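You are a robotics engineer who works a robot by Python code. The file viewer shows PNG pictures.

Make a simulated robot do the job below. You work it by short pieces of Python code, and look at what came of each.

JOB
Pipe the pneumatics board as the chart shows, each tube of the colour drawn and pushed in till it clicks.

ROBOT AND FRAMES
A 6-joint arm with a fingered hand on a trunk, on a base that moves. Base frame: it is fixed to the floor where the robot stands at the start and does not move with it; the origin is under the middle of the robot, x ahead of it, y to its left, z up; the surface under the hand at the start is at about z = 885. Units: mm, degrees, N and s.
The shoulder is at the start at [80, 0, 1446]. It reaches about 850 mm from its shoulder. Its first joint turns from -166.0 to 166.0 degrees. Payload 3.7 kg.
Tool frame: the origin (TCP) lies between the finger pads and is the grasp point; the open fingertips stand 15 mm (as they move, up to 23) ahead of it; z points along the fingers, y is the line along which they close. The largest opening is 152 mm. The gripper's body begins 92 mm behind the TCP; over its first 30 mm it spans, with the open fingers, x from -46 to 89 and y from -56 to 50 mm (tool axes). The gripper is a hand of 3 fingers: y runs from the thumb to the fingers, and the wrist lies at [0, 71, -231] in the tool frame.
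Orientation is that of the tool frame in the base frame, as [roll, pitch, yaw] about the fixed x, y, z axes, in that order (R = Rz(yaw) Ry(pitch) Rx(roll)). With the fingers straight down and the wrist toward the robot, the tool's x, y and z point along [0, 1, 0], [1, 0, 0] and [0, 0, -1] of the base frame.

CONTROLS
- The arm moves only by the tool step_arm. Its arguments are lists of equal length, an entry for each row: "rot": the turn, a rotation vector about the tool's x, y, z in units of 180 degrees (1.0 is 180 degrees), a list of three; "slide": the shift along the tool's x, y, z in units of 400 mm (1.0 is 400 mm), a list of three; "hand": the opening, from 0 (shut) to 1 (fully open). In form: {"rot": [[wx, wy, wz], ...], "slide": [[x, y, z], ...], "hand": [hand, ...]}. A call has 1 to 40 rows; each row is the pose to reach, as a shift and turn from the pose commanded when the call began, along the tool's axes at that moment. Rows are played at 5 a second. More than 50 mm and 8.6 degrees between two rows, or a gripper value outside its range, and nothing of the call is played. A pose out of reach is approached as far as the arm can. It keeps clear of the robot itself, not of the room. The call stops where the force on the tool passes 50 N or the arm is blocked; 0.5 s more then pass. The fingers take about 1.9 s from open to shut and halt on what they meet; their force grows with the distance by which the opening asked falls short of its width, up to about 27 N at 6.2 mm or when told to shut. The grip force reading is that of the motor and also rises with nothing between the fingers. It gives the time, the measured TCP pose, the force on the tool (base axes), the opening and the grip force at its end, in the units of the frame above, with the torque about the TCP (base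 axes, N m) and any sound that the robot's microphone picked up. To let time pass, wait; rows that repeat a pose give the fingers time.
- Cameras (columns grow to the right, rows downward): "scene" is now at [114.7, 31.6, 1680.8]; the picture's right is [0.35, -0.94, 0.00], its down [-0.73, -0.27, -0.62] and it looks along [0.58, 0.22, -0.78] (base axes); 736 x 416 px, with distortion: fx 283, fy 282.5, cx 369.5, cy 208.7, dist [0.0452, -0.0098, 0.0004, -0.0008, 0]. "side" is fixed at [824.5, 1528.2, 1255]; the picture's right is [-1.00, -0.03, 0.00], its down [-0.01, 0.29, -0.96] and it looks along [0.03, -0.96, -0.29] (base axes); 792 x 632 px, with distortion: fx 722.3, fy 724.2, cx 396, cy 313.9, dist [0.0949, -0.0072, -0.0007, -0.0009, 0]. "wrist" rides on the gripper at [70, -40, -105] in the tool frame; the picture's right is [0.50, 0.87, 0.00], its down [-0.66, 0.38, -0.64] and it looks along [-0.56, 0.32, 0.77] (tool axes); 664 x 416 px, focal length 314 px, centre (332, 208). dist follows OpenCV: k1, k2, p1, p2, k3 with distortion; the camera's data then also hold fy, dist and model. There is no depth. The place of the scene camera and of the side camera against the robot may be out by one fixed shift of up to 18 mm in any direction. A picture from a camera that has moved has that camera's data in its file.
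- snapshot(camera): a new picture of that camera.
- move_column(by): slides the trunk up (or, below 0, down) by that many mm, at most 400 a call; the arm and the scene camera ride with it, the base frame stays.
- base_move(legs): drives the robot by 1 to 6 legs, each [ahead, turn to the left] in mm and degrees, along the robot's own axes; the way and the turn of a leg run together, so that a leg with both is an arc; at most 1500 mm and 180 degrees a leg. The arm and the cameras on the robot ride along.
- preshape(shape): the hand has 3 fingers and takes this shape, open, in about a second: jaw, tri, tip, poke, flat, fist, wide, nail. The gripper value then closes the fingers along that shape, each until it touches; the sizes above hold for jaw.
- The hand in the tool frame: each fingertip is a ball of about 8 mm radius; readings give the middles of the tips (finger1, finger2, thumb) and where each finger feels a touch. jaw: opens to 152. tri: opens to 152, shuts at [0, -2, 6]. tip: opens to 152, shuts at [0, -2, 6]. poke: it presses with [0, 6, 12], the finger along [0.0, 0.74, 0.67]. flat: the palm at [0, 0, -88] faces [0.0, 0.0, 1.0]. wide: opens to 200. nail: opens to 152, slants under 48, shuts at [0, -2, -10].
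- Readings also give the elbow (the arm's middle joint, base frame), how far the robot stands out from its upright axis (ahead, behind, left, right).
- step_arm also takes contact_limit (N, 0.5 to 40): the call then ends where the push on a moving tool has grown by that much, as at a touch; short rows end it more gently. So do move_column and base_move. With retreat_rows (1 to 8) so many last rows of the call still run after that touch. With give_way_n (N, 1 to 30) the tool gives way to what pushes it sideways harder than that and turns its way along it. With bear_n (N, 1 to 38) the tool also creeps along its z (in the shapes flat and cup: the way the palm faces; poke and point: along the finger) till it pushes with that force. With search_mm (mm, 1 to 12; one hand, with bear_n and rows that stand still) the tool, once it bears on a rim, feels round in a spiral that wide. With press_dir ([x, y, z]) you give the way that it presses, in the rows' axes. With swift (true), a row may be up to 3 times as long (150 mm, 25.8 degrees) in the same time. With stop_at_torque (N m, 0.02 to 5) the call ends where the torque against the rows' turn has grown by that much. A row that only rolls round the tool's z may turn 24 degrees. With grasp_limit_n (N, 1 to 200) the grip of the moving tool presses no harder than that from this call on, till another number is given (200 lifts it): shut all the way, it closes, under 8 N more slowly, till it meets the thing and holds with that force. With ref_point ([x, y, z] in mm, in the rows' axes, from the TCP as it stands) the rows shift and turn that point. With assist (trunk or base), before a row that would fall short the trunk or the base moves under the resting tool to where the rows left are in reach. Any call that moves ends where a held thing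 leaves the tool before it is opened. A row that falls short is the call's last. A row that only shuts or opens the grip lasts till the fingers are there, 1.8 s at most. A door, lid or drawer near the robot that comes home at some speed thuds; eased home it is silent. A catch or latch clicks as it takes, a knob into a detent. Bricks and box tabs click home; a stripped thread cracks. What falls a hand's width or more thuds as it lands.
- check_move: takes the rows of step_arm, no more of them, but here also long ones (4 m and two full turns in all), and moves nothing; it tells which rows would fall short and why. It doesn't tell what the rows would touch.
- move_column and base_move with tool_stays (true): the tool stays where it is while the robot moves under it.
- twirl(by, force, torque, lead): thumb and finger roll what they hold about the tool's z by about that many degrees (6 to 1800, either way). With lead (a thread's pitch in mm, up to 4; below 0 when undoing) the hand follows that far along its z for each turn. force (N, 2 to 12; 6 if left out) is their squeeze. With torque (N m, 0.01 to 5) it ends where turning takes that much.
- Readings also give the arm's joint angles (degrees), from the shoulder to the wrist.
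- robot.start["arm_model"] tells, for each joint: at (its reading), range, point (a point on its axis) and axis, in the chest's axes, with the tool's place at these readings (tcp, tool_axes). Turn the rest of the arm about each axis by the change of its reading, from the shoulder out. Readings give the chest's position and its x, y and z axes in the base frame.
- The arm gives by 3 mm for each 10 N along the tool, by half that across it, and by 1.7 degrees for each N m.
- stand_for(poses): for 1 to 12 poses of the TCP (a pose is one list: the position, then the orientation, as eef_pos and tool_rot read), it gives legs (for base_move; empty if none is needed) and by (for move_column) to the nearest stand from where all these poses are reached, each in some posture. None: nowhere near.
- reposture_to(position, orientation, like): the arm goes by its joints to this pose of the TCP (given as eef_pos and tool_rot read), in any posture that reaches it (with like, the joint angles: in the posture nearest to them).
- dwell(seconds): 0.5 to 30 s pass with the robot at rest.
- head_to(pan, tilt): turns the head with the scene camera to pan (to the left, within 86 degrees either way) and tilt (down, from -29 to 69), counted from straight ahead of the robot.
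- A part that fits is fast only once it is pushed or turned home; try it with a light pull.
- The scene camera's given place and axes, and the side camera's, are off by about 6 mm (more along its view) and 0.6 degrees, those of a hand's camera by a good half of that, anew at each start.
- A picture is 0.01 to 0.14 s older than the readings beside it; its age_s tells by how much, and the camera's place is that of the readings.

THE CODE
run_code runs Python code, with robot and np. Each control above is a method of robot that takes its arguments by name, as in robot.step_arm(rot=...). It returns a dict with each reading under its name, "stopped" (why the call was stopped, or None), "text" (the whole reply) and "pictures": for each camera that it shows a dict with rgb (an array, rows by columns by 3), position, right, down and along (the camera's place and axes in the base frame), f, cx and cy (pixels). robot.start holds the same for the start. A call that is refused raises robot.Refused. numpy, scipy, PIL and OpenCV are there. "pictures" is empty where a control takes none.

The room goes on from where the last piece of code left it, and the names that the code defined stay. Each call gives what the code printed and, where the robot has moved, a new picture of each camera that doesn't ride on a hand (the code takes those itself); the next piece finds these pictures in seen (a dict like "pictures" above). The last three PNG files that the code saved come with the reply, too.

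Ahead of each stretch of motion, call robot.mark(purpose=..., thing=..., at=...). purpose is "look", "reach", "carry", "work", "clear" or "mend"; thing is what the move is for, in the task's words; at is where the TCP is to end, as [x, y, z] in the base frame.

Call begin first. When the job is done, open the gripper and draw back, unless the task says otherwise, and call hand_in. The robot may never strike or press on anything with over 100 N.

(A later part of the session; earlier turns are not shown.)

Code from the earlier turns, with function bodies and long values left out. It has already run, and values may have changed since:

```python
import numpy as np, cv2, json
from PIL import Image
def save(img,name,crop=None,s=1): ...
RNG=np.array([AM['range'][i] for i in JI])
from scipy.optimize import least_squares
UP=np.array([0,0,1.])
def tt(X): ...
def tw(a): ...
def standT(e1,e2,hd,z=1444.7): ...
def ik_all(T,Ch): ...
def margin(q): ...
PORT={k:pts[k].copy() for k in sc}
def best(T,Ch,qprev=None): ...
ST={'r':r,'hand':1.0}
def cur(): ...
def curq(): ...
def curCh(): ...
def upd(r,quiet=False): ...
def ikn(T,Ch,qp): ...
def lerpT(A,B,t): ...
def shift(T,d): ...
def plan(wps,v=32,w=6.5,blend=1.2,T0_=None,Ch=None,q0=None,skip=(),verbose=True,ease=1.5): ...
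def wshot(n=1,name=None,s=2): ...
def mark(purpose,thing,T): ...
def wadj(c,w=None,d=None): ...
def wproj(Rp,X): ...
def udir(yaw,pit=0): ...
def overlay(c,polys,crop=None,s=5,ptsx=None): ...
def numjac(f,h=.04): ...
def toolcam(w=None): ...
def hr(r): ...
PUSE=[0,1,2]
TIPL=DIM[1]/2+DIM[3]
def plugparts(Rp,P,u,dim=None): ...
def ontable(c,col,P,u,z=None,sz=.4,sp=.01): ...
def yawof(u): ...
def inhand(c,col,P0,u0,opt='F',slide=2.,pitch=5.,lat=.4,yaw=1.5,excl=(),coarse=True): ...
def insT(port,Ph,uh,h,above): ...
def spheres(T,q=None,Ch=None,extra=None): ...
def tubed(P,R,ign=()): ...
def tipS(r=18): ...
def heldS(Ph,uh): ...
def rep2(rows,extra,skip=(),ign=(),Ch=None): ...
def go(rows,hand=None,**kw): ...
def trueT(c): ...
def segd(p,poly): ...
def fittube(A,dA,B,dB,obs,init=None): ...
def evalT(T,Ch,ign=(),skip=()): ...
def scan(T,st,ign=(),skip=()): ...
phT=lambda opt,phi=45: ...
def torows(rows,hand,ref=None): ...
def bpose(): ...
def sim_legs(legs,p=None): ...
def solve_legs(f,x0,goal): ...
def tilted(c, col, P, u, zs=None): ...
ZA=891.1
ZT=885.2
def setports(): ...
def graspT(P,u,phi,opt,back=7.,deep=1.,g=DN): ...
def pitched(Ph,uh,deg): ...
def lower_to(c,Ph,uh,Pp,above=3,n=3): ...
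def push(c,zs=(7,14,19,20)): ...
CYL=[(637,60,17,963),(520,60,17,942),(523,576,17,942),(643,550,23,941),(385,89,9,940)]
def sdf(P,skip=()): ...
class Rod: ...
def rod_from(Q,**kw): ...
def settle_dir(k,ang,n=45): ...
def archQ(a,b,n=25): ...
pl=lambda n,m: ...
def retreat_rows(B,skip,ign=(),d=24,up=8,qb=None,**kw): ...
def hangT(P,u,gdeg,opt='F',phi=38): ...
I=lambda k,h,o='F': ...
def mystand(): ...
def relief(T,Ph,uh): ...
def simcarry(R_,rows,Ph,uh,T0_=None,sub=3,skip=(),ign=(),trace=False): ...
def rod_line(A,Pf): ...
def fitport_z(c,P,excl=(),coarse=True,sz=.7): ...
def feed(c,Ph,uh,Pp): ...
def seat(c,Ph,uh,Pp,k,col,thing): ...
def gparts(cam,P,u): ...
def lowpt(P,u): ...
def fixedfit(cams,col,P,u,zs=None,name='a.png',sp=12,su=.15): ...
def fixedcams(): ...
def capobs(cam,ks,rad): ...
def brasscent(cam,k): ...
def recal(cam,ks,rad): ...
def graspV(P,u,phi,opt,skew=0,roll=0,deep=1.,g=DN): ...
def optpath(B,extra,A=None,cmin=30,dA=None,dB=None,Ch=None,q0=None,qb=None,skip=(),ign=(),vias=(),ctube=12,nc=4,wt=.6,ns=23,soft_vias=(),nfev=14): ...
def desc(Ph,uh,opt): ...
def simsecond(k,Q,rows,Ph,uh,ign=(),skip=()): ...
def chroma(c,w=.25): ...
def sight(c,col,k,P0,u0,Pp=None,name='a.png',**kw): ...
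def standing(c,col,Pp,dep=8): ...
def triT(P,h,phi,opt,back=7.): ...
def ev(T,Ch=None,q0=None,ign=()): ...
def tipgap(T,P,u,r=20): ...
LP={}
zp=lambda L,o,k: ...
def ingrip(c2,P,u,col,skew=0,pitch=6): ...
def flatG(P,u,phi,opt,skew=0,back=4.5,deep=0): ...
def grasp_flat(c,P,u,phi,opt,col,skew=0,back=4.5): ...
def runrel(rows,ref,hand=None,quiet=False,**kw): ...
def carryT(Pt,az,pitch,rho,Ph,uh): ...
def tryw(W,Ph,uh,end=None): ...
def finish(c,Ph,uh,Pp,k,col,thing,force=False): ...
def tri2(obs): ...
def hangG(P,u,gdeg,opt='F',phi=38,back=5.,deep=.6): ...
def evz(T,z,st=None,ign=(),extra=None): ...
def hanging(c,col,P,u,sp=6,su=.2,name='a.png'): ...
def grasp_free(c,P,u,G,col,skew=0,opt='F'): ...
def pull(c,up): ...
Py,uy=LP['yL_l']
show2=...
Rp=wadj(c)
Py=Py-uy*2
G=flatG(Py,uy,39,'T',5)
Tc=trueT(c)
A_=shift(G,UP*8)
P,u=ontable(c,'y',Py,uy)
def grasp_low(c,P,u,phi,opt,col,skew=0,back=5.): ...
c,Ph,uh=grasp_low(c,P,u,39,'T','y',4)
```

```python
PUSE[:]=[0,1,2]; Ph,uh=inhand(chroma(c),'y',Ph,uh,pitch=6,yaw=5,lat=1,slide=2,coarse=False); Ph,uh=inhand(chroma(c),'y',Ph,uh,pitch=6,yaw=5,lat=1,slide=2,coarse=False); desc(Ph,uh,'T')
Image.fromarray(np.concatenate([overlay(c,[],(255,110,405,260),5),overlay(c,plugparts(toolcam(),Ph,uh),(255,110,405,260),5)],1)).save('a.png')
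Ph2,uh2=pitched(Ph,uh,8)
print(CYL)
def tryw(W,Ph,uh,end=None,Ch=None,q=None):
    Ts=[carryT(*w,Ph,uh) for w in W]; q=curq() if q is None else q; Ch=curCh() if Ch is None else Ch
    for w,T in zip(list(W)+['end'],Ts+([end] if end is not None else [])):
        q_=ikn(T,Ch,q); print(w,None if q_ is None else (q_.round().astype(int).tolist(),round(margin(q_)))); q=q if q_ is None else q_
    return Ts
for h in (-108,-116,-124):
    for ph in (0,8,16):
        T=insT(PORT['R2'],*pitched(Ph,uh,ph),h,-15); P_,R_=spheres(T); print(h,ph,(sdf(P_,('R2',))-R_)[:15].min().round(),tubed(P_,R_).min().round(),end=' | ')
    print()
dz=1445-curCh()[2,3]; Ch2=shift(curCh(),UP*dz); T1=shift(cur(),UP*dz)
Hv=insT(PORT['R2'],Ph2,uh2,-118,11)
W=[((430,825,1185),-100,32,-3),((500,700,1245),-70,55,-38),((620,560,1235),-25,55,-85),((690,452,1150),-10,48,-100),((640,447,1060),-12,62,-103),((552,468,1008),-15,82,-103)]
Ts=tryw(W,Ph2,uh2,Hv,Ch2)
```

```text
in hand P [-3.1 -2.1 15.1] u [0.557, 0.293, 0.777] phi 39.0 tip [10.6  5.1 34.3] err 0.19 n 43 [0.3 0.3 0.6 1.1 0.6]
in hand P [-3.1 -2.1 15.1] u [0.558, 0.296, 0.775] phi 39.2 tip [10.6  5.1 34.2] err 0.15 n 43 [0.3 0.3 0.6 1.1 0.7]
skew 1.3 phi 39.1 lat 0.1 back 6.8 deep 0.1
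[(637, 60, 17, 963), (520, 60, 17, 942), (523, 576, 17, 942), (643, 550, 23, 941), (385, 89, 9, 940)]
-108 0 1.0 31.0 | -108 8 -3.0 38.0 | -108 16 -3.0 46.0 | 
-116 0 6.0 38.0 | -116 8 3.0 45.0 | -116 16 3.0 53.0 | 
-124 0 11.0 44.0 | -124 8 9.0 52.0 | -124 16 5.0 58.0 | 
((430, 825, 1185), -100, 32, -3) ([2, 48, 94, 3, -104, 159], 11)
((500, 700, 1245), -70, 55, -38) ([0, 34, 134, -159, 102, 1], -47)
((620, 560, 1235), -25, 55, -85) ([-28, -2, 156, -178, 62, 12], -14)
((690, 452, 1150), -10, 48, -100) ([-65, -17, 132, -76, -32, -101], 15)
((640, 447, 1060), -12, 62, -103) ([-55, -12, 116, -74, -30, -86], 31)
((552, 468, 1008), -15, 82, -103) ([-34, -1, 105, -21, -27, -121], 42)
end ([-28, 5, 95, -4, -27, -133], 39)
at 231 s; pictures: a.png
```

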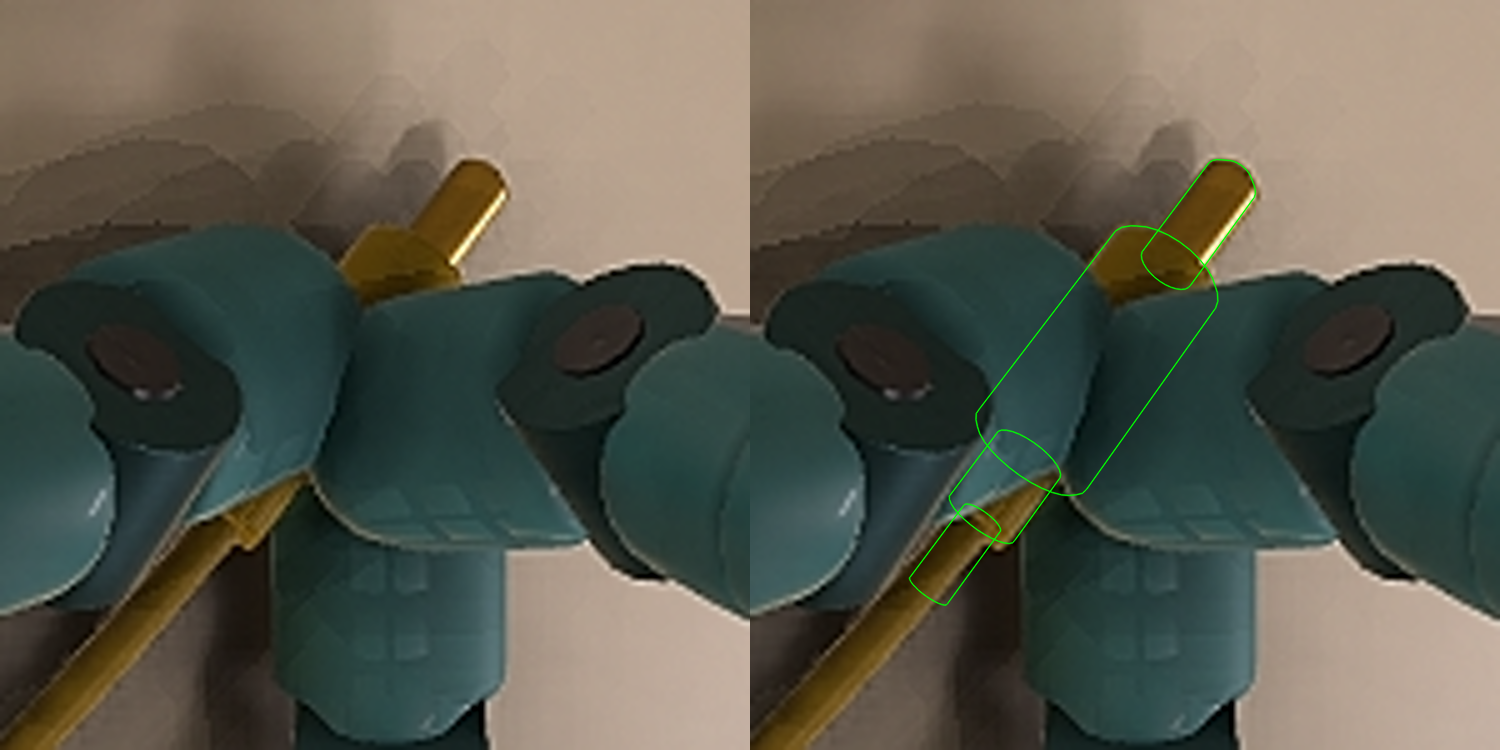

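```python
st=mystand()
for k in ('R2','M12'):
  for h in (-72,-64,-56,-48,-40):
    out=[]
    for ph in (2,10,16):
        T=insT(PORT[k],*pitched(Ph,uh,ph),h,-15); P_,R_=spheres(T); out.append('c%d t%d'%((sdf(P_,(k,))-R_)[:15].min(),tubed(P_,R_).min()))
    qs=[]
    for z in (1230,1300,1370,1440):
        T=insT(PORT[k],*pitched(Ph,uh,8),h,5); q=ikn(T,standT(*st,z),np.array([-20,30,70,0,-60,165.])); qs.append(None if q is None else (z,round(margin(q)),q[3:].round().astype(int).tolist()))
    print(k,h,out,qs)
```

```text
R2 -72 ['c-1 t6', 'c-5 t12', 'c-5 t17'] [(1230, -8, [57, -80, 180]), (1300, 3, [60, -73, 169]), (1370, 16, [64, -67, 156]), (1440, 32, [71, -61, 140])]
R2 -64 ['c2 t2', 'c0 t7', 'c0 t12'] [(1230, 0, [63, -83, 172]), (1300, 11, [65, -78, 161]), (1370, 24, [69, -73, 148]), (1440, 25, [75, -67, 131])]
R2 -56 ['c7 t-3', 'c6 t1', 'c4 t6'] [(1230, 8, [68, -87, 164]), (1300, 19, [69, -83, 153]), (1370, 31, [72, -78, 139]), None]
R2 -48 ['c13 t-10', 'c9 t-4', 'c4 t1'] [(1230, 16, [72, -91, 156]), (1300, 28, [72, -87, 144]), (1370, 10, [73, -82, 126]), None]
R2 -40 ['c16 t-11', 'c10 t-10', 'c6 t-4'] [(1230, 20, [73, -95, 146]), (1300, 9, [73, -91, 131]), None, None]
M12 -72 ['c12 t-14', 'c4 t-14', 'c2 t-10'] [(1230, -16, [-129, 71, 1]), (1300, 1, [55, -64, 171]), (1370, 14, [61, -57, 158]), (1440, 29, [73, -50, 138])]
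M12 -64 ['c20 t-12', 'c12 t-16', 'c6 t-19'] [(1230, 0, [58, -75, 172]), (1300, 10, [62, -69, 162]), (1370, 25, [68, -63, 147]), (1440, 7, [81, -56, 123])]
M12 -56 ['c18 t-9', 'c12 t-17', 'c8 t-16'] [(1230, 9, [64, -78, 163]), (1300, 20, [67, -73, 152]), (1370, 17, [73, -67, 135]), None]
M12 -48 ['c17 t-10', 'c11 t-14', 'c6 t-15'] [(1230, 19, [69, -82, 153]), (1300, 15, [72, -77, 139]), None, None]
M12 -40 ['c15 t-10', 'c9 t-16', 'c5 t-22'] [(1230, -4, [73, -83, 133]), None, None, None]
at 231 s; pictures: none, as the robot has not moved
```

```python
for h in (-58,-52,-46):
  for ph in (6,14):
    T=insT(PORT['R2'],*pitched(Ph,uh,ph),h,-15); P_,R_=spheres(T); d=sdf(P_,('R2',))-R_; t=tubed(P_,R_); A_=tt(P_)
    btn=np.sqrt(np.maximum(np.hypot(A_[:,0]-523,A_[:,1]-576)-17,0)**2+np.maximum(A_[:,2]-942,0)**2)-R_
    print(h,ph,'near',[(int(i),int(d[i]),A_[i].round().astype(int).tolist()) for i in np.argsort(d)[:3]],'button %.0f'%btn.min(),'tube',[(int(i),int(t[i]),A_[i].round().astype(int).tolist()) for i in np.argsort(t)[:2]])
cams=fixedcams(); save(cams[0]['rgb'],'a.png',(90,90,350,300),5)
```

```text
-58 6 near [(0, 5, [500, 515, 947]), (1, 14, [491, 530, 951]), (2, 24, [481, 546, 957])] button 25 tube [(13, 0, [464, 493, 1024]), (12, 2, [470, 477, 1010])]
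-58 14 near [(0, 4, [501, 513, 941]), (1, 9, [492, 529, 943]), (2, 14, [482, 545, 945])] button 22 tube [(13, 6, [459, 501, 1017]), (12, 8, [466, 483, 1005])]
-52 6 near [(0, 9, [496, 512, 947]), (1, 19, [485, 527, 951]), (2, 27, [474, 542, 957])] button 33 tube [(13, -5, [462, 487, 1024]), (12, 0, [470, 471, 1010])]
-52 14 near [(0, 6, [497, 511, 941]), (1, 11, [486, 525, 943]), (2, 19, [475, 541, 945])] button 31 tube [(13, 2, [457, 494, 1017]), (12, 6, [465, 477, 1005])]
-46 6 near [(0, 12, [493, 509, 947]), (1, 22, [480, 522, 951]), (5, 31, [535, 502, 982])] button 41 tube [(13, -9, [461, 481, 1024]), (14, -2, [453, 497, 1037])]
-46 14 near [(0, 6, [494, 508, 941]), (1, 14, [481, 521, 943]), (2, 24, [468, 535, 945])] button 39 tube [(13, -1, [455, 487, 1017]), (14, 0, [446, 504, 1028])]
at 231 s; pictures: a.png
```

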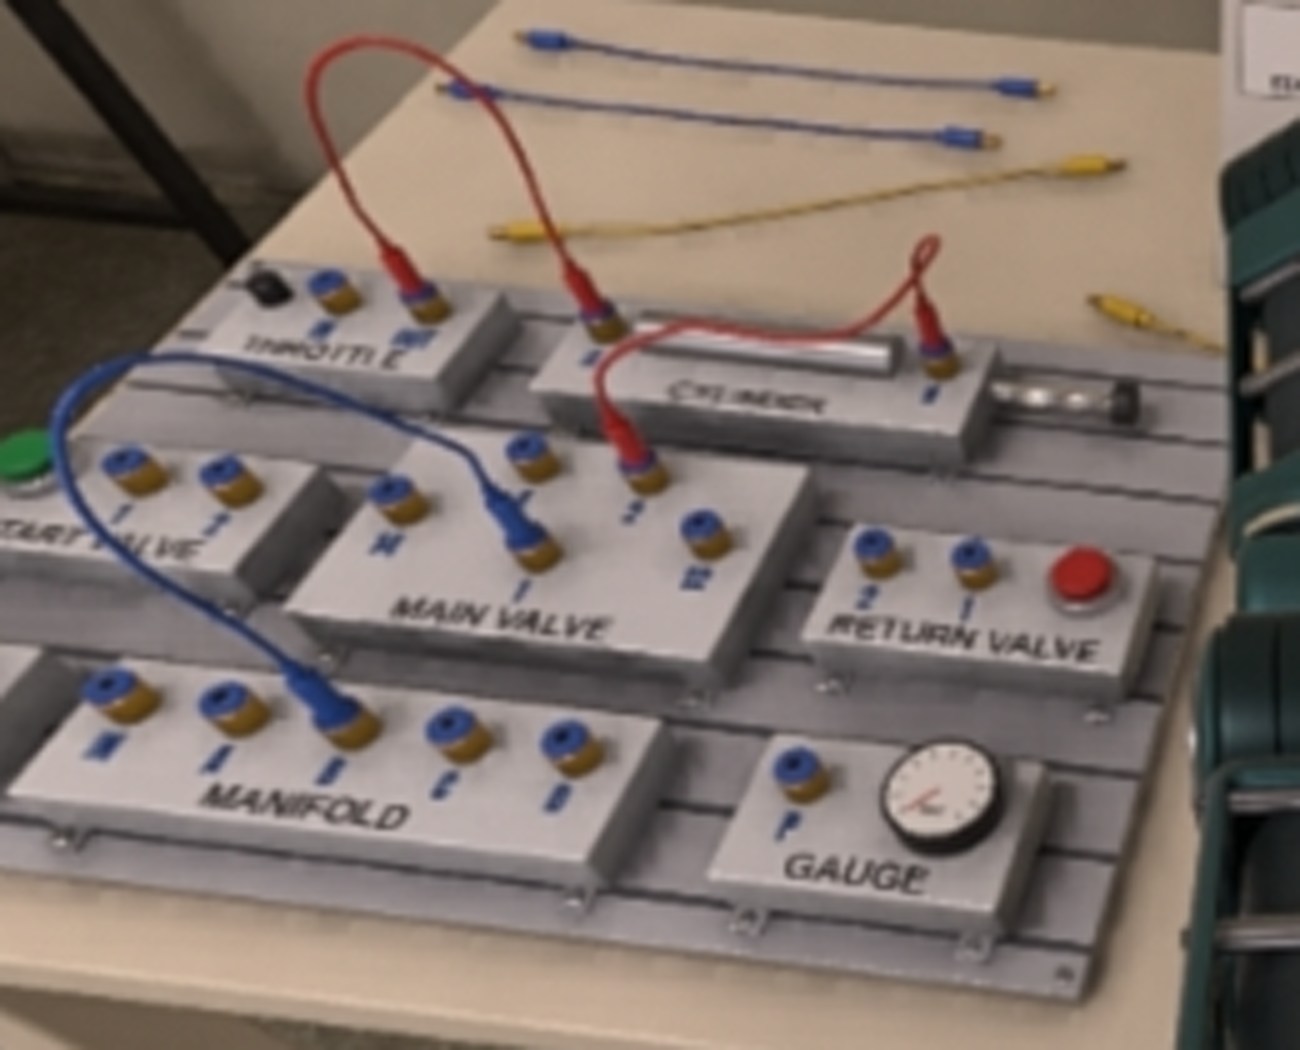

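```python
dz=1350-curCh()[2,3]; Ch2=shift(curCh(),UP*dz); T1=shift(cur(),UP*dz)
Hv=insT(PORT['R2'],Ph2,uh2,-54,11)
W=[((415,835,1130),-88,12,0),((470,730,1240),-55,25,0),((570,570,1245),-22,35,-20),((685,465,1155),-5,42,-42),((640,462,1060),-5,62,-48),((552,473,1008),-5,82,-49)]
Ts=tryw(W,Ph2,uh2,Hv,Ch2)
```

```text
((415, 835, 1130), -88, 12, 0) ([-4, 54, 88, -9, -107, 139], 8)
((470, 730, 1240), -55, 25, 0) ([-6, 65, 101, 26, -133, 141], -18)
((570, 570, 1245), -22, 35, -20) ([-16, 59, 121, 56, -127, 164], -12)
((685, 465, 1155), -5, 42, -42) ([-30, 31, 143, 48, -106, 167], 4)
((640, 462, 1060), -5, 62, -48) ([-21, 21, 121, 56, -87, 160], 12)
((552, 473, 1008), -5, 82, -49) ([-13, 34, 80, 67, -83, 152], 20)
end ([-11, 43, 54, 71, -81, 143], 29)
at 231 s; pictures: none, as the robot has not moved
```

```python
def fixw(W,Ph,uh,Ch,q0,mm=11,wt=(1/25,1/25,1/8,1/14,1/14,1/16)):
    out=[]; q=q0
    for w in W:
        x0=np.r_[w[0],w[1:]].astype(float); wt_=np.array(wt)*(w[4] if len(w)>4 else 1); x0=x0[:6]
        def qq(x):
            s=ik_all(carryT(x[:3],*x[3:],Ph,uh),Ch)
            if not s: return None
            s=[a+np.r_[0,0,0,0,0,360*np.round((q[5]-a[5])/360)] for a in s]; return min(s,key=lambda a:np.abs(a-q).sum())
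        def f(x):
            a=qq(x)
            if a is None: return np.r_[(x-x0)*wt_,np.full(6,60.)]
            m=np.minimum(a-RNG[:,0],RNG[:,1]-a); m[2]=min(m[2],a[2]-20); return np.r_[(x-x0)*wt_,np.maximum(mm-m,0)*1.5]
        x=least_squares(f,x0,jac=numjac(f,.2),max_nfev=30).x; q=qq(x); out.append((tuple(x[:3].round().tolist()),)+tuple(x[3:].round().tolist()))
    return out
dz=1385-curCh()[2,3]; Ch2=shift(curCh(),UP*dz); T1=shift(cur(),UP*dz)
for ph in (0,8,16): print(ev(insT(PORT['R2'],*pitched(Ph,uh,ph),-55,-15),Ch2))
dz=1360-curCh()[2,3]; Ch2=shift(curCh(),UP*dz); T1=shift(cur(),UP*dz)
W2=fixw(W,Ph2,uh2,Ch2,curq()); Ts=tryw(W2,Ph2,uh2,Hv,Ch2)
rows=plan([(T,'J',42 if i<4 else 34) for i,T in enumerate(Ts)]+[(Hv,'J',20)],T0_=T1,Ch=Ch2,w=7.5,blend=1.5,skip=('R2',)); rep2(rows,heldS(Ph2,uh2),skip=('R2',))
A,dA=relief(cur(),Ph,uh); R_=rod_line(A,LP['yL_r'][0]); R_=simcarry(R_,[shift(cur(),UP*dz*t) for t in (.2,.4,.6,.8,1)]+rows,Ph2,uh2,skip=('R2',),trace=True); print(R_.txt())
print([tt(X[-1]).round().astype(int).tolist() for X in R_.tr[8::2]])
```

```text
('m31 c32 t-5', [-13, 40, 52, 65, -76, 136])
('m17 c23 t-1', [-11, 44, 37, 74, -76, 128])
None
((413.0, 835.0, 1130.0), -89.0, 11.0, -2.0) ([-5, 51, 89, -11, -104, 140], 11)
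((453.0, 728.0, 1238.0), -57.0, 15.0, -39.0) ([-8, 42, 134, 11, -104, 143], 11)
((546.0, 563.0, 1244.0), -13.0, 34.0, -46.0) ([-8, 45, 131, 58, -104, 161], 11)
((677.0, 460.0, 1155.0), 1.0, 42.0, -41.0) ([-28, 31, 137, 55, -104, 161], 10)
((640.0, 462.0, 1060.0), -5.0, 62.0, -48.0) ([-21, 19, 120, 56, -86, 159], 13)
((552.0, 473.0, 1008.0), -5.0, 82.0, -49.0) ([-13, 33, 78, 67, -83, 150], 22)
end ([-11, 43, 52, 71, -80, 140], 32)
rows 32 min margin 11@11 min clear 24@31 max dq 13 max step [41.7  8.2] end q [-11  43  52  71 -80 140]
 path [[398, 841, 1037], [409, 828, 1131], [432, 763, 1210], [476, 668, 1249], [548, 571, 1249], [653, 481, 1176], [623, 471, 1066], [530, 484, 1002]]
 clear [133, 143, 167, 191, 217, 240, 257, 273, 292, 304, 305, 301, 296, 291, 288, 285, 280, 267, 250, 226, 204, 180, 151, 118, 94, 83, 72, 51, 36, 27, 24, 24]
 tubes [206, 223, 247, 266, 282, 292, 297, 295, 295, 295, 290, 278, 261, 246, 233, 225, 218, 209, 201, 194, 176, 164, 152, 141, 128, 91, 57, 34, 22, 5, -2, -3]
 free end [[288, 525, 891], [294, 543, 891], [300, 558, 891], [318, 606, 895], [363, 651, 901], [490, 654, 938], [549, 589, 953], [625, 543, 960], [638, 537, 952], [641, 536, 946], [641, 537, 946], [641, 537, 946], [642, 537, 946]]
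[645. 526. 944.] yaw 104 pitch -13 top 1037
[[308, 575, 887], [324, 618, 888], [358, 648, 889], [466, 670, 911], [509, 634, 933], [549, 590, 940], [598, 556, 948], [629, 541, 943], [629, 541, 943], [630, 541, 943], [629, 542, 945], [632, 545, 948], [637, 549, 949], [638, 549, 949], [639, 549, 949]]
at 231 s; pictures: none, as the robot has not moved
```

```python
dz=1345-curCh()[2,3]; Ch2=shift(curCh(),UP*dz); T1=shift(cur(),UP*dz)
for ph in (0,8,16): print(ev(insT(PORT['R2'],*pitched(Ph,uh,ph),-56,-15),Ch2))
W=[((415,830,1120),-85,12,-5),((470,740,1230),-50,18,-30),((565,640,1275),-10,25,-45),((680,520,1235),5,30,-45),((705,455,1135),0,42,-45),((645,458,1055),-4,62,-48),((552,473,1008),-5,82,-50)]
W2=fixw(W,Ph2,uh2,Ch2,curq(),mm=9,wt=(1/12,1/25,1/5,1/14,1/14,1/20)); Hv=insT(PORT['R2'],Ph2,uh2,-55,11); Ts=tryw(W2,Ph2,uh2,Hv,Ch2)
rows=plan([(T,'J',42 if i<5 else 34) for i,T in enumerate(Ts)]+[(Hv,'J',20)],T0_=T1,Ch=Ch2,w=7.5,blend=1.5,skip=('R2',)); rep2(rows,heldS(Ph2,uh2),skip=('R2',))
R_=rod_line(A,LP['yL_r'][0]); R_=simcarry(R_,[shift(cur(),UP*dz*t) for t in (.2,.4,.6,.8,1)]+rows,Ph2,uh2,skip=('R2',),trace=True); print(R_.txt())
print([tt(X[-1]).round().astype(int).tolist() for X in R_.tr[8::2]])
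```

```text
('m26 c31 t-4', [-13, 39, 62, 63, -79, 145])
('m31 c22 t0', [-11, 41, 53, 71, -78, 140])
('m19 c13 t6', [-9, 45, 39, 80, -79, 133])
((415.0, 830.0, 1120.0), -85.0, 12.0, -5.0) ([-5, 50, 95, -8, -105, 138], 10)
((469.0, 740.0, 1230.0), -50.0, 17.0, -41.0) ([0, 43, 137, 27, -106, 146], 9)
((565.0, 640.0, 1275.0), -10.0, 25.0, -46.0) ([7, 51, 137, 76, -106, 163], 9)
((677.0, 517.0, 1235.0), 19.0, 30.0, -45.0) ([-12, 45, 138, 87, -106, 163], 9)
((704.0, 453.0, 1135.0), 3.0, 43.0, -39.0) ([-31, 30, 138, 56, -106, 163], 9)
((645.0, 458.0, 1055.0), -4.0, 62.0, -48.0) ([-22, 21, 121, 56, -87, 160], 12)
((552.0, 473.0, 1008.0), -5.0, 82.0, -50.0) ([-13, 34, 81, 67, -83, 153], 19)
end ([-11, 42, 57, 71, -81, 145], 27)
rows 34 min margin 8@12 min clear 23@33 max dq 12 max step [44.6  8.2] end q [-11  42  57  71 -81 145]
 path [[398, 841, 1022], [409, 827, 1111], [435, 780, 1192], [492, 709, 1256], [574, 634, 1280], [673, 517, 1232], [676, 461, 1115], [575, 475, 1031], [516, 487, 987]]
 clear [118, 127, 151, 178, 205, 227, 245, 262, 282, 300, 305, 310, 313, 316, 320, 321, 317, 309, 298, 284, 263, 234, 201, 171, 144, 114, 92, 80, 73, 53, 38, 27, 24, 23]
 tubes [196, 211, 240, 257, 271, 284, 295, 300, 303, 304, 305, 301, 296, 291, 288, 287, 282, 272, 266, 257, 229, 201, 178, 164, 150, 139, 133, 95, 60, 37, 24, 5, -2, -3]
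 free end [[288, 525, 891], [292, 539, 891], [297, 551, 891], [317, 591, 893], [356, 643, 898], [498, 678, 927], [568, 641, 966], [652, 616, 984], [734, 565, 959], [785, 490, 890], [762, 453, 824], [762, 450, 815], [777, 448, 829]]
[772. 449. 843.] yaw -6 pitch 54 top 1015
[[301, 561, 888], [312, 601, 888], [350, 639, 888], [458, 682, 897], [523, 667, 929], [568, 641, 953], [623, 624, 970], [678, 602, 965], [734, 565, 946], [773, 518, 906], [788, 470, 852], [762, 453, 811], [753, 451, 800], [772, 448, 808], [784, 447, 818], [786, 448, 822]]
at 231 s; pictures: none, as the robot has not moved
```

```python
mark('carry','yellow tube to return valve port 2',Hv)
r=upd(robot.move_column(by=dz))
rows=plan([(T,'J',42 if i<5 else 34) for i,T in enumerate(Ts)]+[(Hv,'J',20)],w=7.5,blend=1.5,skip=('R2',))
if not r['stopped'] and r['gripper_force']>20:
    r=go(rows,0)
    if r and not r['stopped']:
        c=wshot(3); Ph,uh,Pp=sight(c,'y','R2',Ph2,uh2); desc(Ph,uh,'T')
```

```text
t 232.4 stop: the held thing left the tool; the commanded pose is now the measured one | tbl [397.6 840.2 971.4] F [-0.4  0.1  0.6] open 12.0 grip 16.3 q [-11  54  49 -37 -80 159] zc 1293.4
    fingertips: [[2.3, 1.1, 0.2], [-8.1, 5.6, 4.0], [0.5, -8.7, 3.8]]
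    stopped: the held thing left the tool; the commanded pose is now the measured one
rows 35 min margin 1@22 min clear 23@34 max dq 11 max step [41.4  7.5] end q [-11  43  65  69 -84 154]
at 232 s; pictures: scene, side
```

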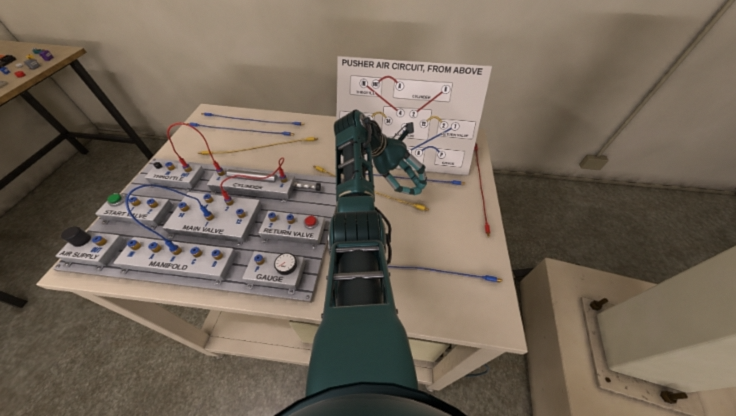

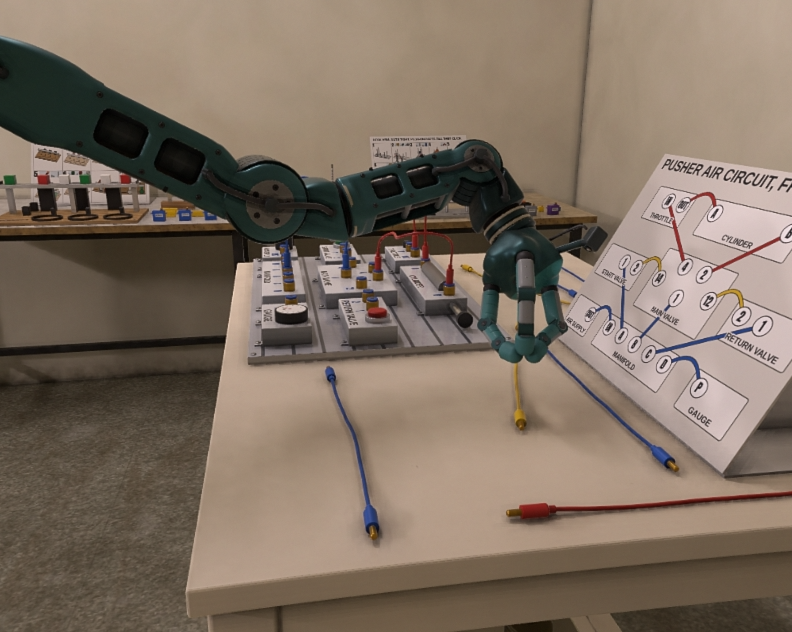

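```python
ST['hand']=0
cams=fixedcams(); cams[0]=recal(cams[0],['R1','R2','P','M12','C','D','S1','S2','M14','TI'],5)
for nm,col,e,yw in (('yL_r','y',(292,539),-108),('yL_l','y',(402,850),70)):
    print(nm,end=' '); P_,u_=fixedfit(cams,col,tw([e[0],e[1],ZA]),udir(yw),zs=ZT,name='a.png'); LP[nm]=(np.r_[P_[:2],ZA],udir(yawof(u_)))
c=wshot(2,'b.png')
for e2 in (777,680,580):
  for nm,sks in (('yL_l',(12,16,20,24)),('yL_r',(0,-5,-10))):
    for sk in sks:
        T=flatG(*LP[nm],40,'F',sk); o=[(z,)+evalT(T,standT(1042,e2,180,z)) for z in range(1050,1300,20)]; o=[a for a in o if a[2]>2]
        if o:
            b=max(o,key=lambda a:a[1]); q=best(T,standT(1042,e2,180,b[0]))[0]; print(e2,nm,sk,b,None if q is None else q.round().astype(int).tolist())
```

```text
recal 9 [-8.36, 4.79, 3.8, 0.16, 0.07, -0.03] res 0.06
recal 10 [-1.06, -0.04, 0.87, 0.04, -0.06, 0.05] res 0.05
yL_r plug at [292.3 538.4 891.3] yaw -118.7 pitch 5.8
yL_l plug at [406.4 857.7 892.3] yaw 74.3 pitch 3.9
wrist picture 67
777 yL_l 12 (1050, 8, 5, 96) [-14, 68, 39, -95, -107, -108]
777 yL_l 16 (1090, 11, 4, 93) [-15, 61, 46, -94, -104, -108]
777 yL_l 20 (1130, 14, 11, 92) [-15, 55, 51, -93, -101, -106]
777 yL_l 24 (1150, 18, 7, 94) [-16, 50, 56, -92, -97, -107]
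777 yL_r 0 (1130, 30, 4, 104) [-4, 55, 50, 80, -59, 108]
680 yL_l 12 (1110, 17, 14, 96) [-5, 59, 45, -92, -98, -105]
680 yL_l 16 (1130, 20, 9, 93) [-5, 54, 52, -91, -95, -106]
680 yL_l 20 (1150, 24, 5, 92) [-5, 50, 57, -90, -91, -107]
680 yL_l 24 (1170, 28, 4, 94) [-5, 45, 62, -89, -87, -107]
680 yL_r 0 (1130, 29, 4, 104) [6, 55, 49, 84, -68, 106]
580 yL_l 12 (1150, 18, 6, 92) [5, 59, 38, -90, -89, -97]
580 yL_l 16 (1190, 21, 17, 93) [5, 53, 41, -90, -85, -94]
580 yL_l 20 (1210, 26, 17, 92) [5, 49, 46, -89, -80, -95]
580 yL_l 24 (1210, 35, 6, 94) [6, 44, 55, -88, -76, -100]
580 yL_r 0 (1090, 22, 4, 104) [16, 63, 42, 87, -78, 105]
at 233 s; pictures: a.png, b.png
```

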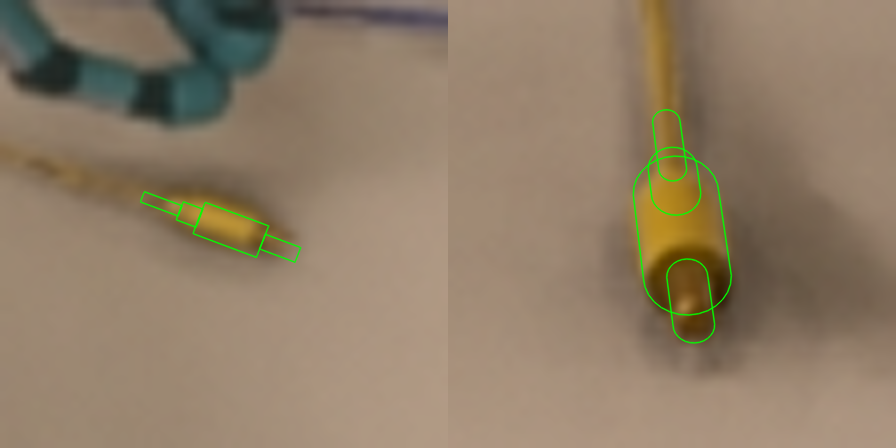

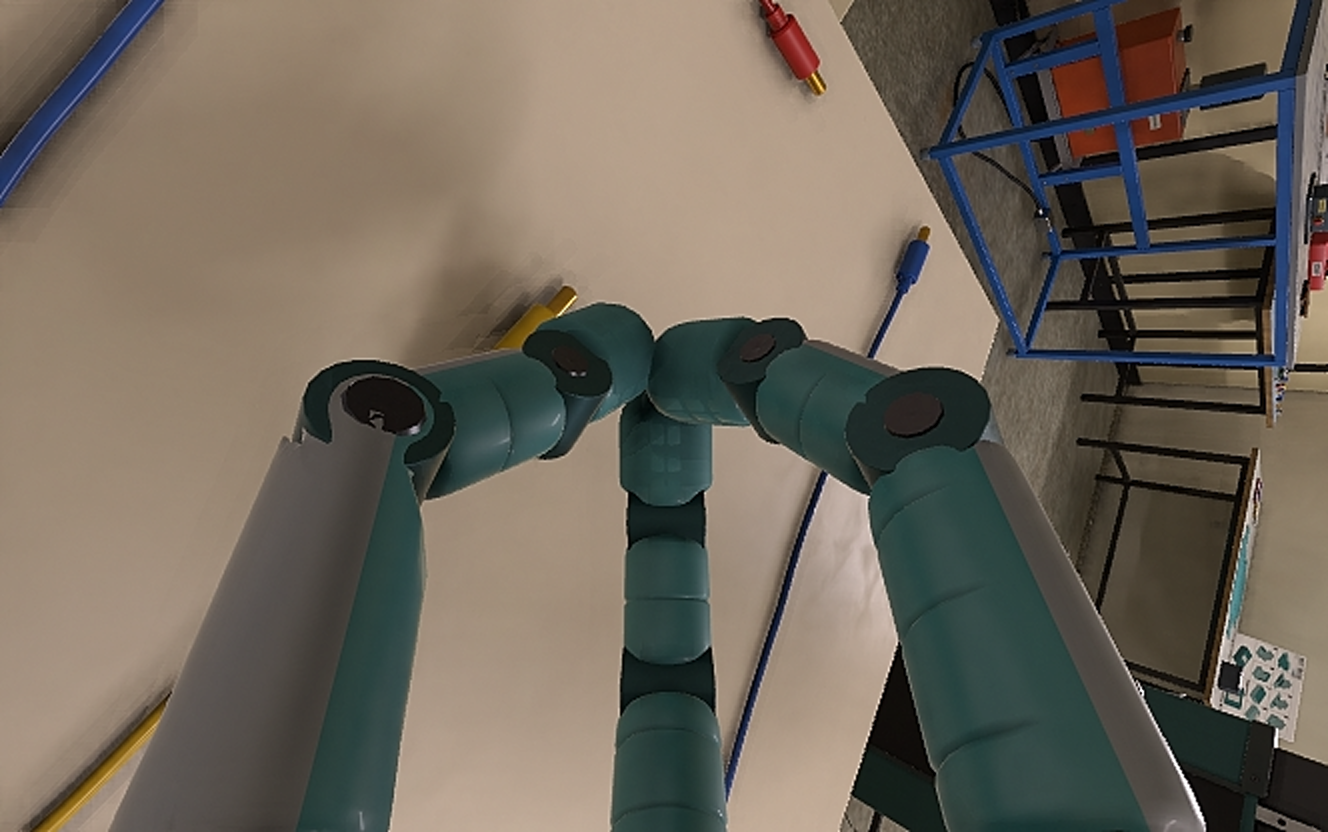

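```python
save(cams[0]['rgb'],'a.png',(295,145,375,205),12)
Py=LP['yL_r'][0]; uy=udir(-109)
for z in (1130,1170,1210):
  for sk in (0,-5,-10,-15):
    for phi in (40,):
        T=flatG(Py,uy,phi,'F',sk); Ch=standT(*mystand(),z); q,m=best(T,Ch)
        if q is None: continue
        P_,R_=spheres(T,q,Ch); d=sdf(P_)-R_; A_=tt(P_); d[[0,5]]=99
        print(z,sk,phi,round(m),q.round().astype(int).tolist(),[(int(i),int(d[i]),A_[i].round().astype(int).tolist()) for i in np.argsort(d)[:4]],'elbow c %.0f'%d[-4:].min())
```

```text
1130 -5 40 16 [-4, 62, 36, 86, -63, 98] [(6, 1, [342, 562, 907]), (7, 6, [356, 574, 914]), (1, 11, [277, 592, 907]), (2, 16, [276, 610, 914])] elbow c 48
1130 -10 40 29 [-5, 56, 49, 81, -58, 107] [(6, 1, [344, 558, 907]), (7, 4, [359, 568, 914]), (1, 11, [281, 593, 907]), (8, 12, [363, 584, 930])] elbow c 17
1130 -15 40 37 [-6, 52, 57, 75, -53, 114] [(45, -4, [677, 753, 946]), (7, 1, [361, 562, 914]), (6, 1, [345, 554, 907]), (8, 5, [366, 577, 930])] elbow c -4
1170 -5 40 1 [-4, 64, 21, 92, -63, 85] [(6, 1, [342, 562, 907]), (7, 6, [356, 574, 914]), (1, 11, [277, 592, 907]), (2, 16, [276, 610, 914])] elbow c 85
1170 -10 40 21 [-5, 55, 41, 86, -57, 98] [(6, 1, [344, 558, 907]), (7, 4, [359, 568, 914]), (1, 11, [281, 593, 907]), (8, 12, [363, 584, 930])] elbow c 53
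1170 -15 40 31 [-6, 50, 51, 81, -52, 105] [(7, 1, [361, 562, 914]), (6, 1, [345, 554, 907]), (8, 5, [366, 577, 930]), (1, 11, [286, 594, 907])] elbow c 29
1210 -10 40 8 [-5, 57, 28, 93, -57, 84] [(6, 1, [344, 558, 907]), (7, 4, [359, 568, 914]), (1, 11, [281, 593, 907]), (8, 12, [363, 584, 930])] elbow c 85
1210 -15 40 23 [-6, 50, 43, 88, -51, 94] [(7, 1, [361, 562, 914]), (6, 1, [345, 554, 907]), (8, 5, [366, 577, 930]), (1, 11, [286, 594, 907])] elbow c 69
at 233 s; pictures: a.png
```

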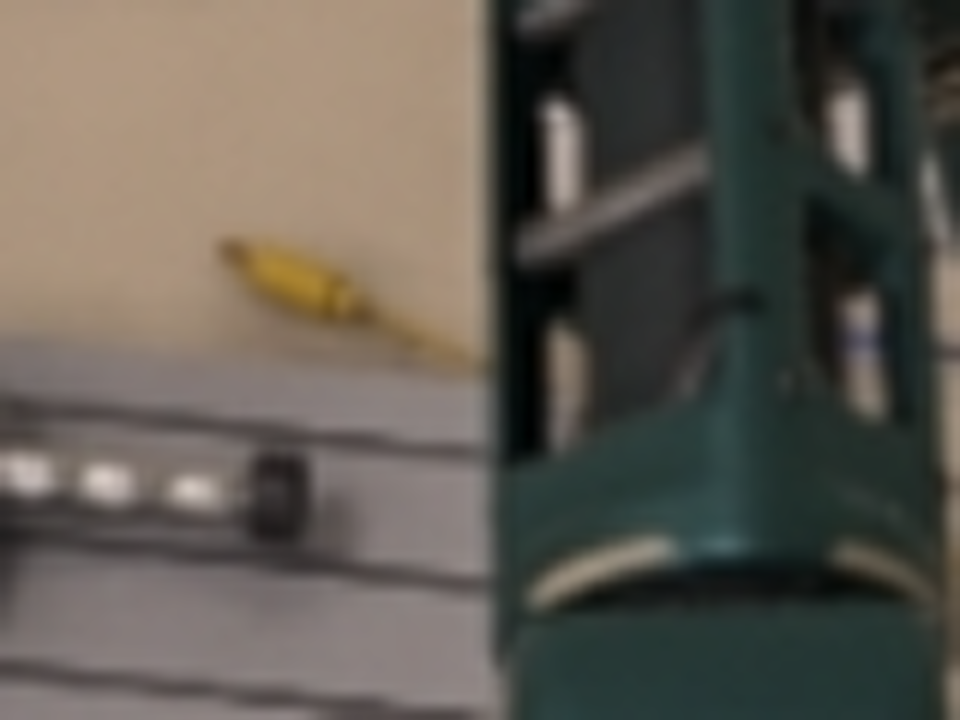

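```python
Py,uy=LP['yL_l']; PUSE[:]=[0,1,2]
try:
    P,u=ontable(c,'y',Py,udir(72)); show2(c,P,u)
except Exception as e: print(e)
for z in (1100,1120,1140,1160):
  for sk in (15,18,21):
    for phi in (39,43):
        T=flatG(Py,udir(72.5),phi,'F',sk,back=2.5); Ch=standT(*mystand(),z); q,m=best(T,Ch)
        if q is None: continue
        P_,R_=spheres(T,q,Ch); d=sdf(P_)-R_
        print(z,sk,phi,round(m),q.round().astype(int).tolist(),'arm c',d[-4:].round().tolist(),'hand c %.0f'%d[15:-4].min())
```

```text
plug at [403.1 854.7 891.1] yaw 74.5 pitch -0.0 err 0.06 n 45
1100 15 39 8 [-15, 66, 32, -94, -107, -99] arm c [42.0, 50.0, 42.0, 48.0] hand c 43
1100 15 43 8 [-15, 65, 37, -91, -107, -102] arm c [38.0, 53.0, 50.0, 60.0] hand c 50
1100 18 39 11 [-16, 61, 43, -95, -104, -104] arm c [16.0, 33.0, 35.0, 39.0] hand c 43
1100 18 43 11 [-15, 61, 46, -91, -104, -107] arm c [16.0, 37.0, 44.0, 52.0] hand c 50
1100 21 39 14 [-16, 58, 50, -95, -101, -108] arm c [-3.0, 18.0, 32.0, 33.0] hand c 43
1100 21 43 14 [-15, 58, 53, -91, -101, -111] arm c [-1.0, 24.0, 42.0, 46.0] hand c 50
1120 15 39 7 [-15, 66, 27, -92, -107, -94] arm c [64.0, 61.0, 48.0, 53.0] hand c 43
1120 15 43 8 [-15, 65, 34, -89, -107, -98] arm c [55.0, 63.0, 55.0, 63.0] hand c 50
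1120 18 39 11 [-16, 61, 39, -94, -104, -101] arm c [33.0, 45.0, 40.0, 42.0] hand c 43
1120 18 43 11 [-15, 60, 43, -90, -104, -103] arm c [31.0, 48.0, 49.0, 55.0] hand c 50
1120 21 39 14 [-16, 57, 48, -94, -101, -105] arm c [12.0, 30.0, 37.0, 36.0] hand c 43
1120 21 43 14 [-15, 57, 51, -91, -101, -107] arm c [13.0, 35.0, 46.0, 48.0] hand c 50
1140 15 43 8 [-15, 65, 29, -88, -107, -93] arm c [77.0, 75.0, 63.0, 68.0] hand c 50
1140 18 39 11 [-16, 61, 35, -93, -104, -96] arm c [52.0, 58.0, 46.0, 46.0] hand c 43
1140 18 43 11 [-15, 60, 40, -89, -104, -100] arm c [48.0, 61.0, 54.0, 58.0] hand c 50
1140 21 39 14 [-16, 56, 45, -93, -101, -101] arm c [29.0, 43.0, 42.0, 39.0] hand c 43
1140 21 43 14 [-15, 56, 48, -90, -101, -104] arm c [29.0, 46.0, 50.0, 51.0] hand c 50
1160 15 43 -1 [-15, 67, 19, -86, -106, -85] arm c [109.0, 94.0, 75.0, 74.0] hand c 50
1160 18 39 9 [-16, 61, 29, -91, -105, -91] arm c [77.0, 70.0, 54.0, 51.0] hand c 43
1160 18 43 11 [-15, 60, 36, -88, -104, -95] arm c [68.0, 72.0, 61.0, 61.0] hand c 50
1160 21 39 13 [-16, 56, 41, -92, -102, -97] arm c [48.0, 57.0, 47.0, 42.0] hand c 43
1160 21 43 14 [-15, 56, 45, -89, -101, -100] arm c [46.0, 59.0, 56.0, 54.0] hand c 50
at 233 s; pictures: a.png
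```

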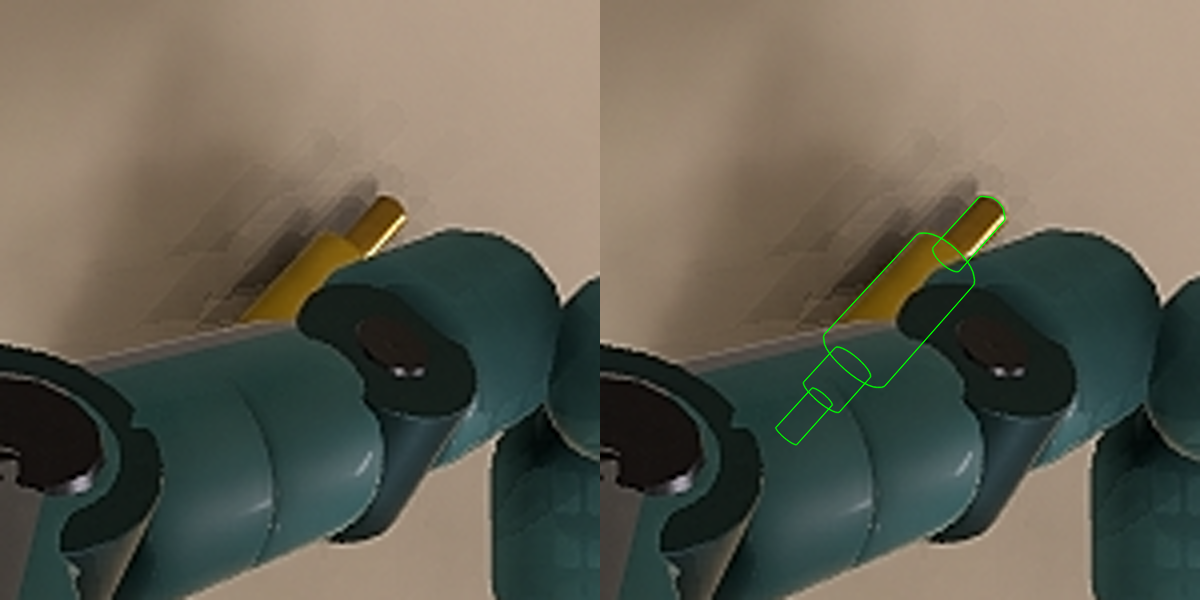

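```python
Py,uy=P,u
G=flatG(Py,uy,40,'F',16,back=2.5); dz=curCh()[2,3]-1140; B=shift(G,UP*(16+dz))
qb=best(B,curCh())[0]; print(qb)
wps=optpath(B,tipS(22),qb=qb,cmin=55,ctube=40,wt=1.5,nc=4)
rows=plan(wps,w=8,blend=.9); rep2(rows,tipS(20))
```

```text
[ -15.4   62.    36.3  -92.2 -104.5  -98.6]
rows 35 min margin 7@25 min clear 55@16 max dq 9 max step [9.4 8.8] end q [ -15   62   36  -92 -104  -99]
 path [[398, 840, 972], [387, 845, 996], [370, 850, 1019], [349, 851, 1034], [337, 853, 1043], [346, 855, 1050], [377, 852, 1063]]
 clear [66, 69, 73, 77, 76, 75, 73, 72, 72, 72, 74, 75, 69, 63, 58, 56, 55, 57, 60, 66, 73, 83, 95, 108, 123, 128, 132, 138, 143, 147, 151, 157, 162, 167, 168]
at 233 s; pictures: none, as the robot has not moved
```

```python
rows=plan(wps,w=7.6,blend=.9)
mark('mend','yellow tube: pick it up again with the two-finger pinch',G)
r=go(rows,hr(21))
if r and not r['stopped']:
    r=upd(robot.move_column(by=-(cur()[2,3]-G[2,3]-16)))
    c=wshot(3); P,u=ontable(c,'y',Py,uy); show2(c,P,u)
```

```text
rows 37 min margin 7@26 min clear 55@17 max dq 8 max step [9.  7.6] end q [ -15   62   36  -92 -104  -99]
t 240.5 stop: None | tbl [ 401.5  851.1 1073. ] F [ 0.1 -0.3 -0.4] open 26.3 grip 0.2 q [ -15   62   36  -92 -105  -99] zc 1293.9
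    fingertips: [[18.6, 9.8, 6.2], [-17.8, 11.6, 5.5], [-0.1, -21.6, 6.4]]
    joints allow a turn about the tool's z of: [10.0, -60.0]
t 242.8 stop: None | tbl [400.9 850.  920.1] F [ 0.6 -0.4 -0.8] open 26.3 grip 0.0 q [ -15   62   36  -92 -105  -99] zc 1140.3
    fingertips: [[18.6, 9.8, 6.2], [-17.8, 11.6, 5.5], [-0.1, -21.6, 6.4]]
wrist picture 68
plug at [404.5 853.8 891.2] yaw 74.8 pitch 0.1 err 0.27 n 90
at 243 s; pictures: scene, side, a.png
```

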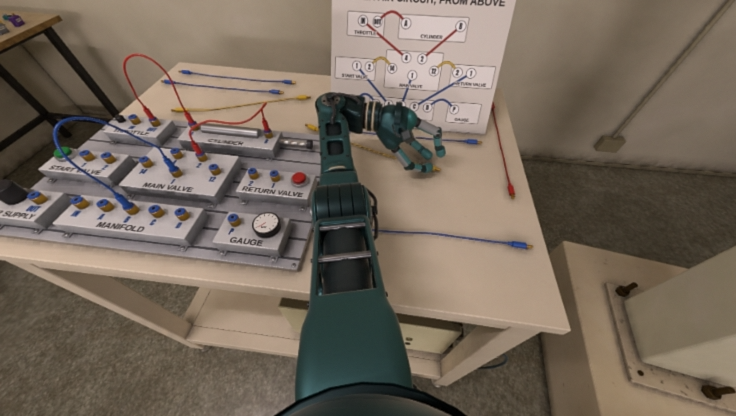

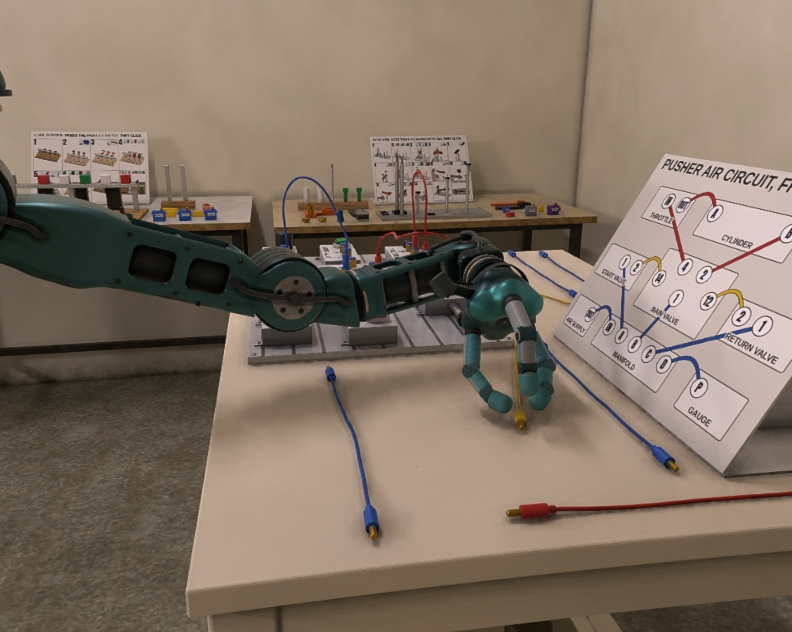

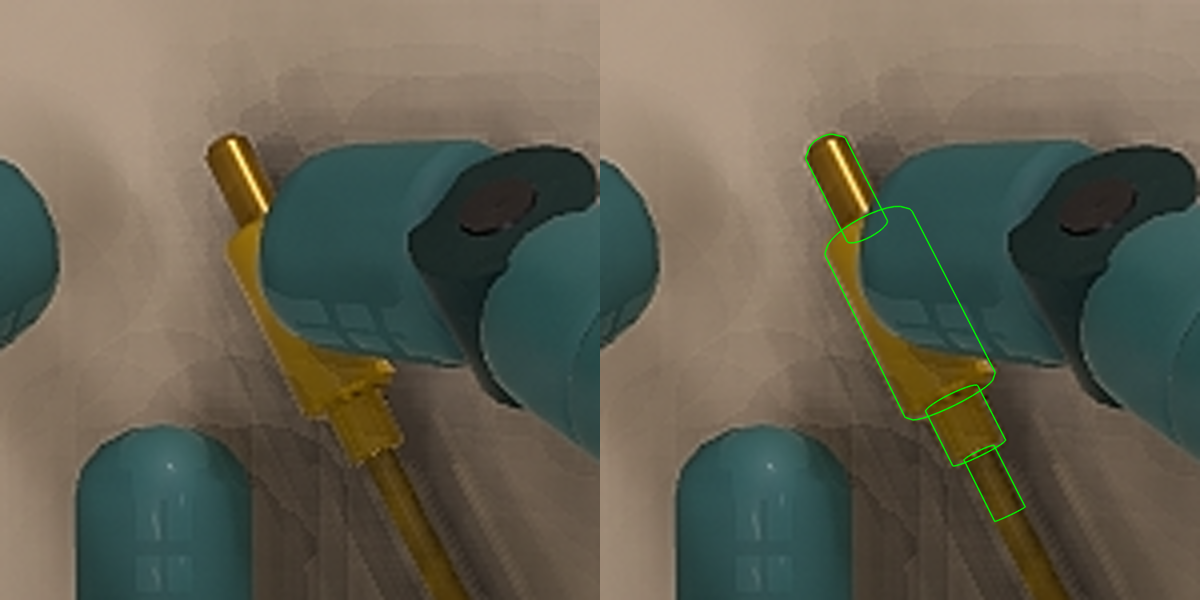

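```python
def nomF(phi,back): u0=np.array([0,-np.sin(np.radians(phi)),np.cos(np.radians(phi))]); return np.array([0.3,8.2,9.9])+u0*back,u0
def ingripF(c2,col,phi=40,back=5,yaw=8):
    PUSE[:]=[0,1,2]; cc=chroma(c2); Ph,uh=inhand(cc,col,*nomF(phi,back),pitch=8,yaw=yaw,lat=1.,slide=4); Ph,uh=inhand(cc,col,Ph,uh,pitch=8,yaw=yaw,lat=1.,slide=3,coarse=False); desc(Ph,uh,'F')
    Image.fromarray(np.concatenate([overlay(c2,[],(255,110,405,260),5),overlay(c2,plugparts(toolcam(),Ph,uh),(255,110,405,260),5)],1)).save('a.png'); return Ph,uh
def pick(c,P,u,col,skew=0,back=4.5,phi=39):
    G=flatG(P,u,phi,'F',skew,back); Tc=trueT(c); A_=shift(G,UP*5); print(ev(G)); n=Tc[2,3]-G[2,3]
    rows=[lerpT(Tc,A_,t) for t in ((.3,.75,1) if n>13 else (.55,1))]+[shift(G,UP*z) for z in (2.8,1.5,0,-1.3,-1.3,-1.3)]
    r=runrel(rows,Tc,[hr(21)]*(len(rows)-5)+[hr(18.5),hr(16),hr(12),0,0])
    c2=wshot(2); return (c2,)+ingripF(c2,col,phi+1,back+1.5)
c,Ph,uh=pick(c,P,u,'y',15.5,3,40)
```

```text
('m10 c16 t90', [-15, 62, 33, -91, -105, -95])
t 249.7 stop: None | tbl [404.2 850.4 903. ] F [-1.1  0.3  1.8] open 18.4 grip 26.8 q [ -15   61   35  -92 -104  -96] zc 1140.3
    mean force: [-0.25, 0.39, 1.7]
    fingertips: [[9.2, 6.1, 2.5], [-9.3, 5.9, 3.1], [-0.2, 0.5, -4.7]]
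    touch: [[4.8, 8.5, 8.8], [-5.2, 8.0, 7.3], -]
    joints allow a turn about the tool's z of: [0.0, -60.0]
wrist picture 69
in hand P [ 0.2  5.8 12.4] u [0.031, -0.655, 0.755] phi 41.0 tip [  1.  -10.4  31. ] err 0.14 n 53 [0.3 0.2 0.5 0.8 0.6]
in hand P [ 0.3  5.7 12.3] u [0.031, -0.654, 0.756] phi 40.9 tip [  1.1 -10.4  30.9] err 0.12 n 53 [0.3 0.2 0.5 0.8 0.6]
skew -1.8 phi 40.9 lat -0.1 back 3.4 deep 0.3
at 250 s; pictures: scene, side, a.png
```

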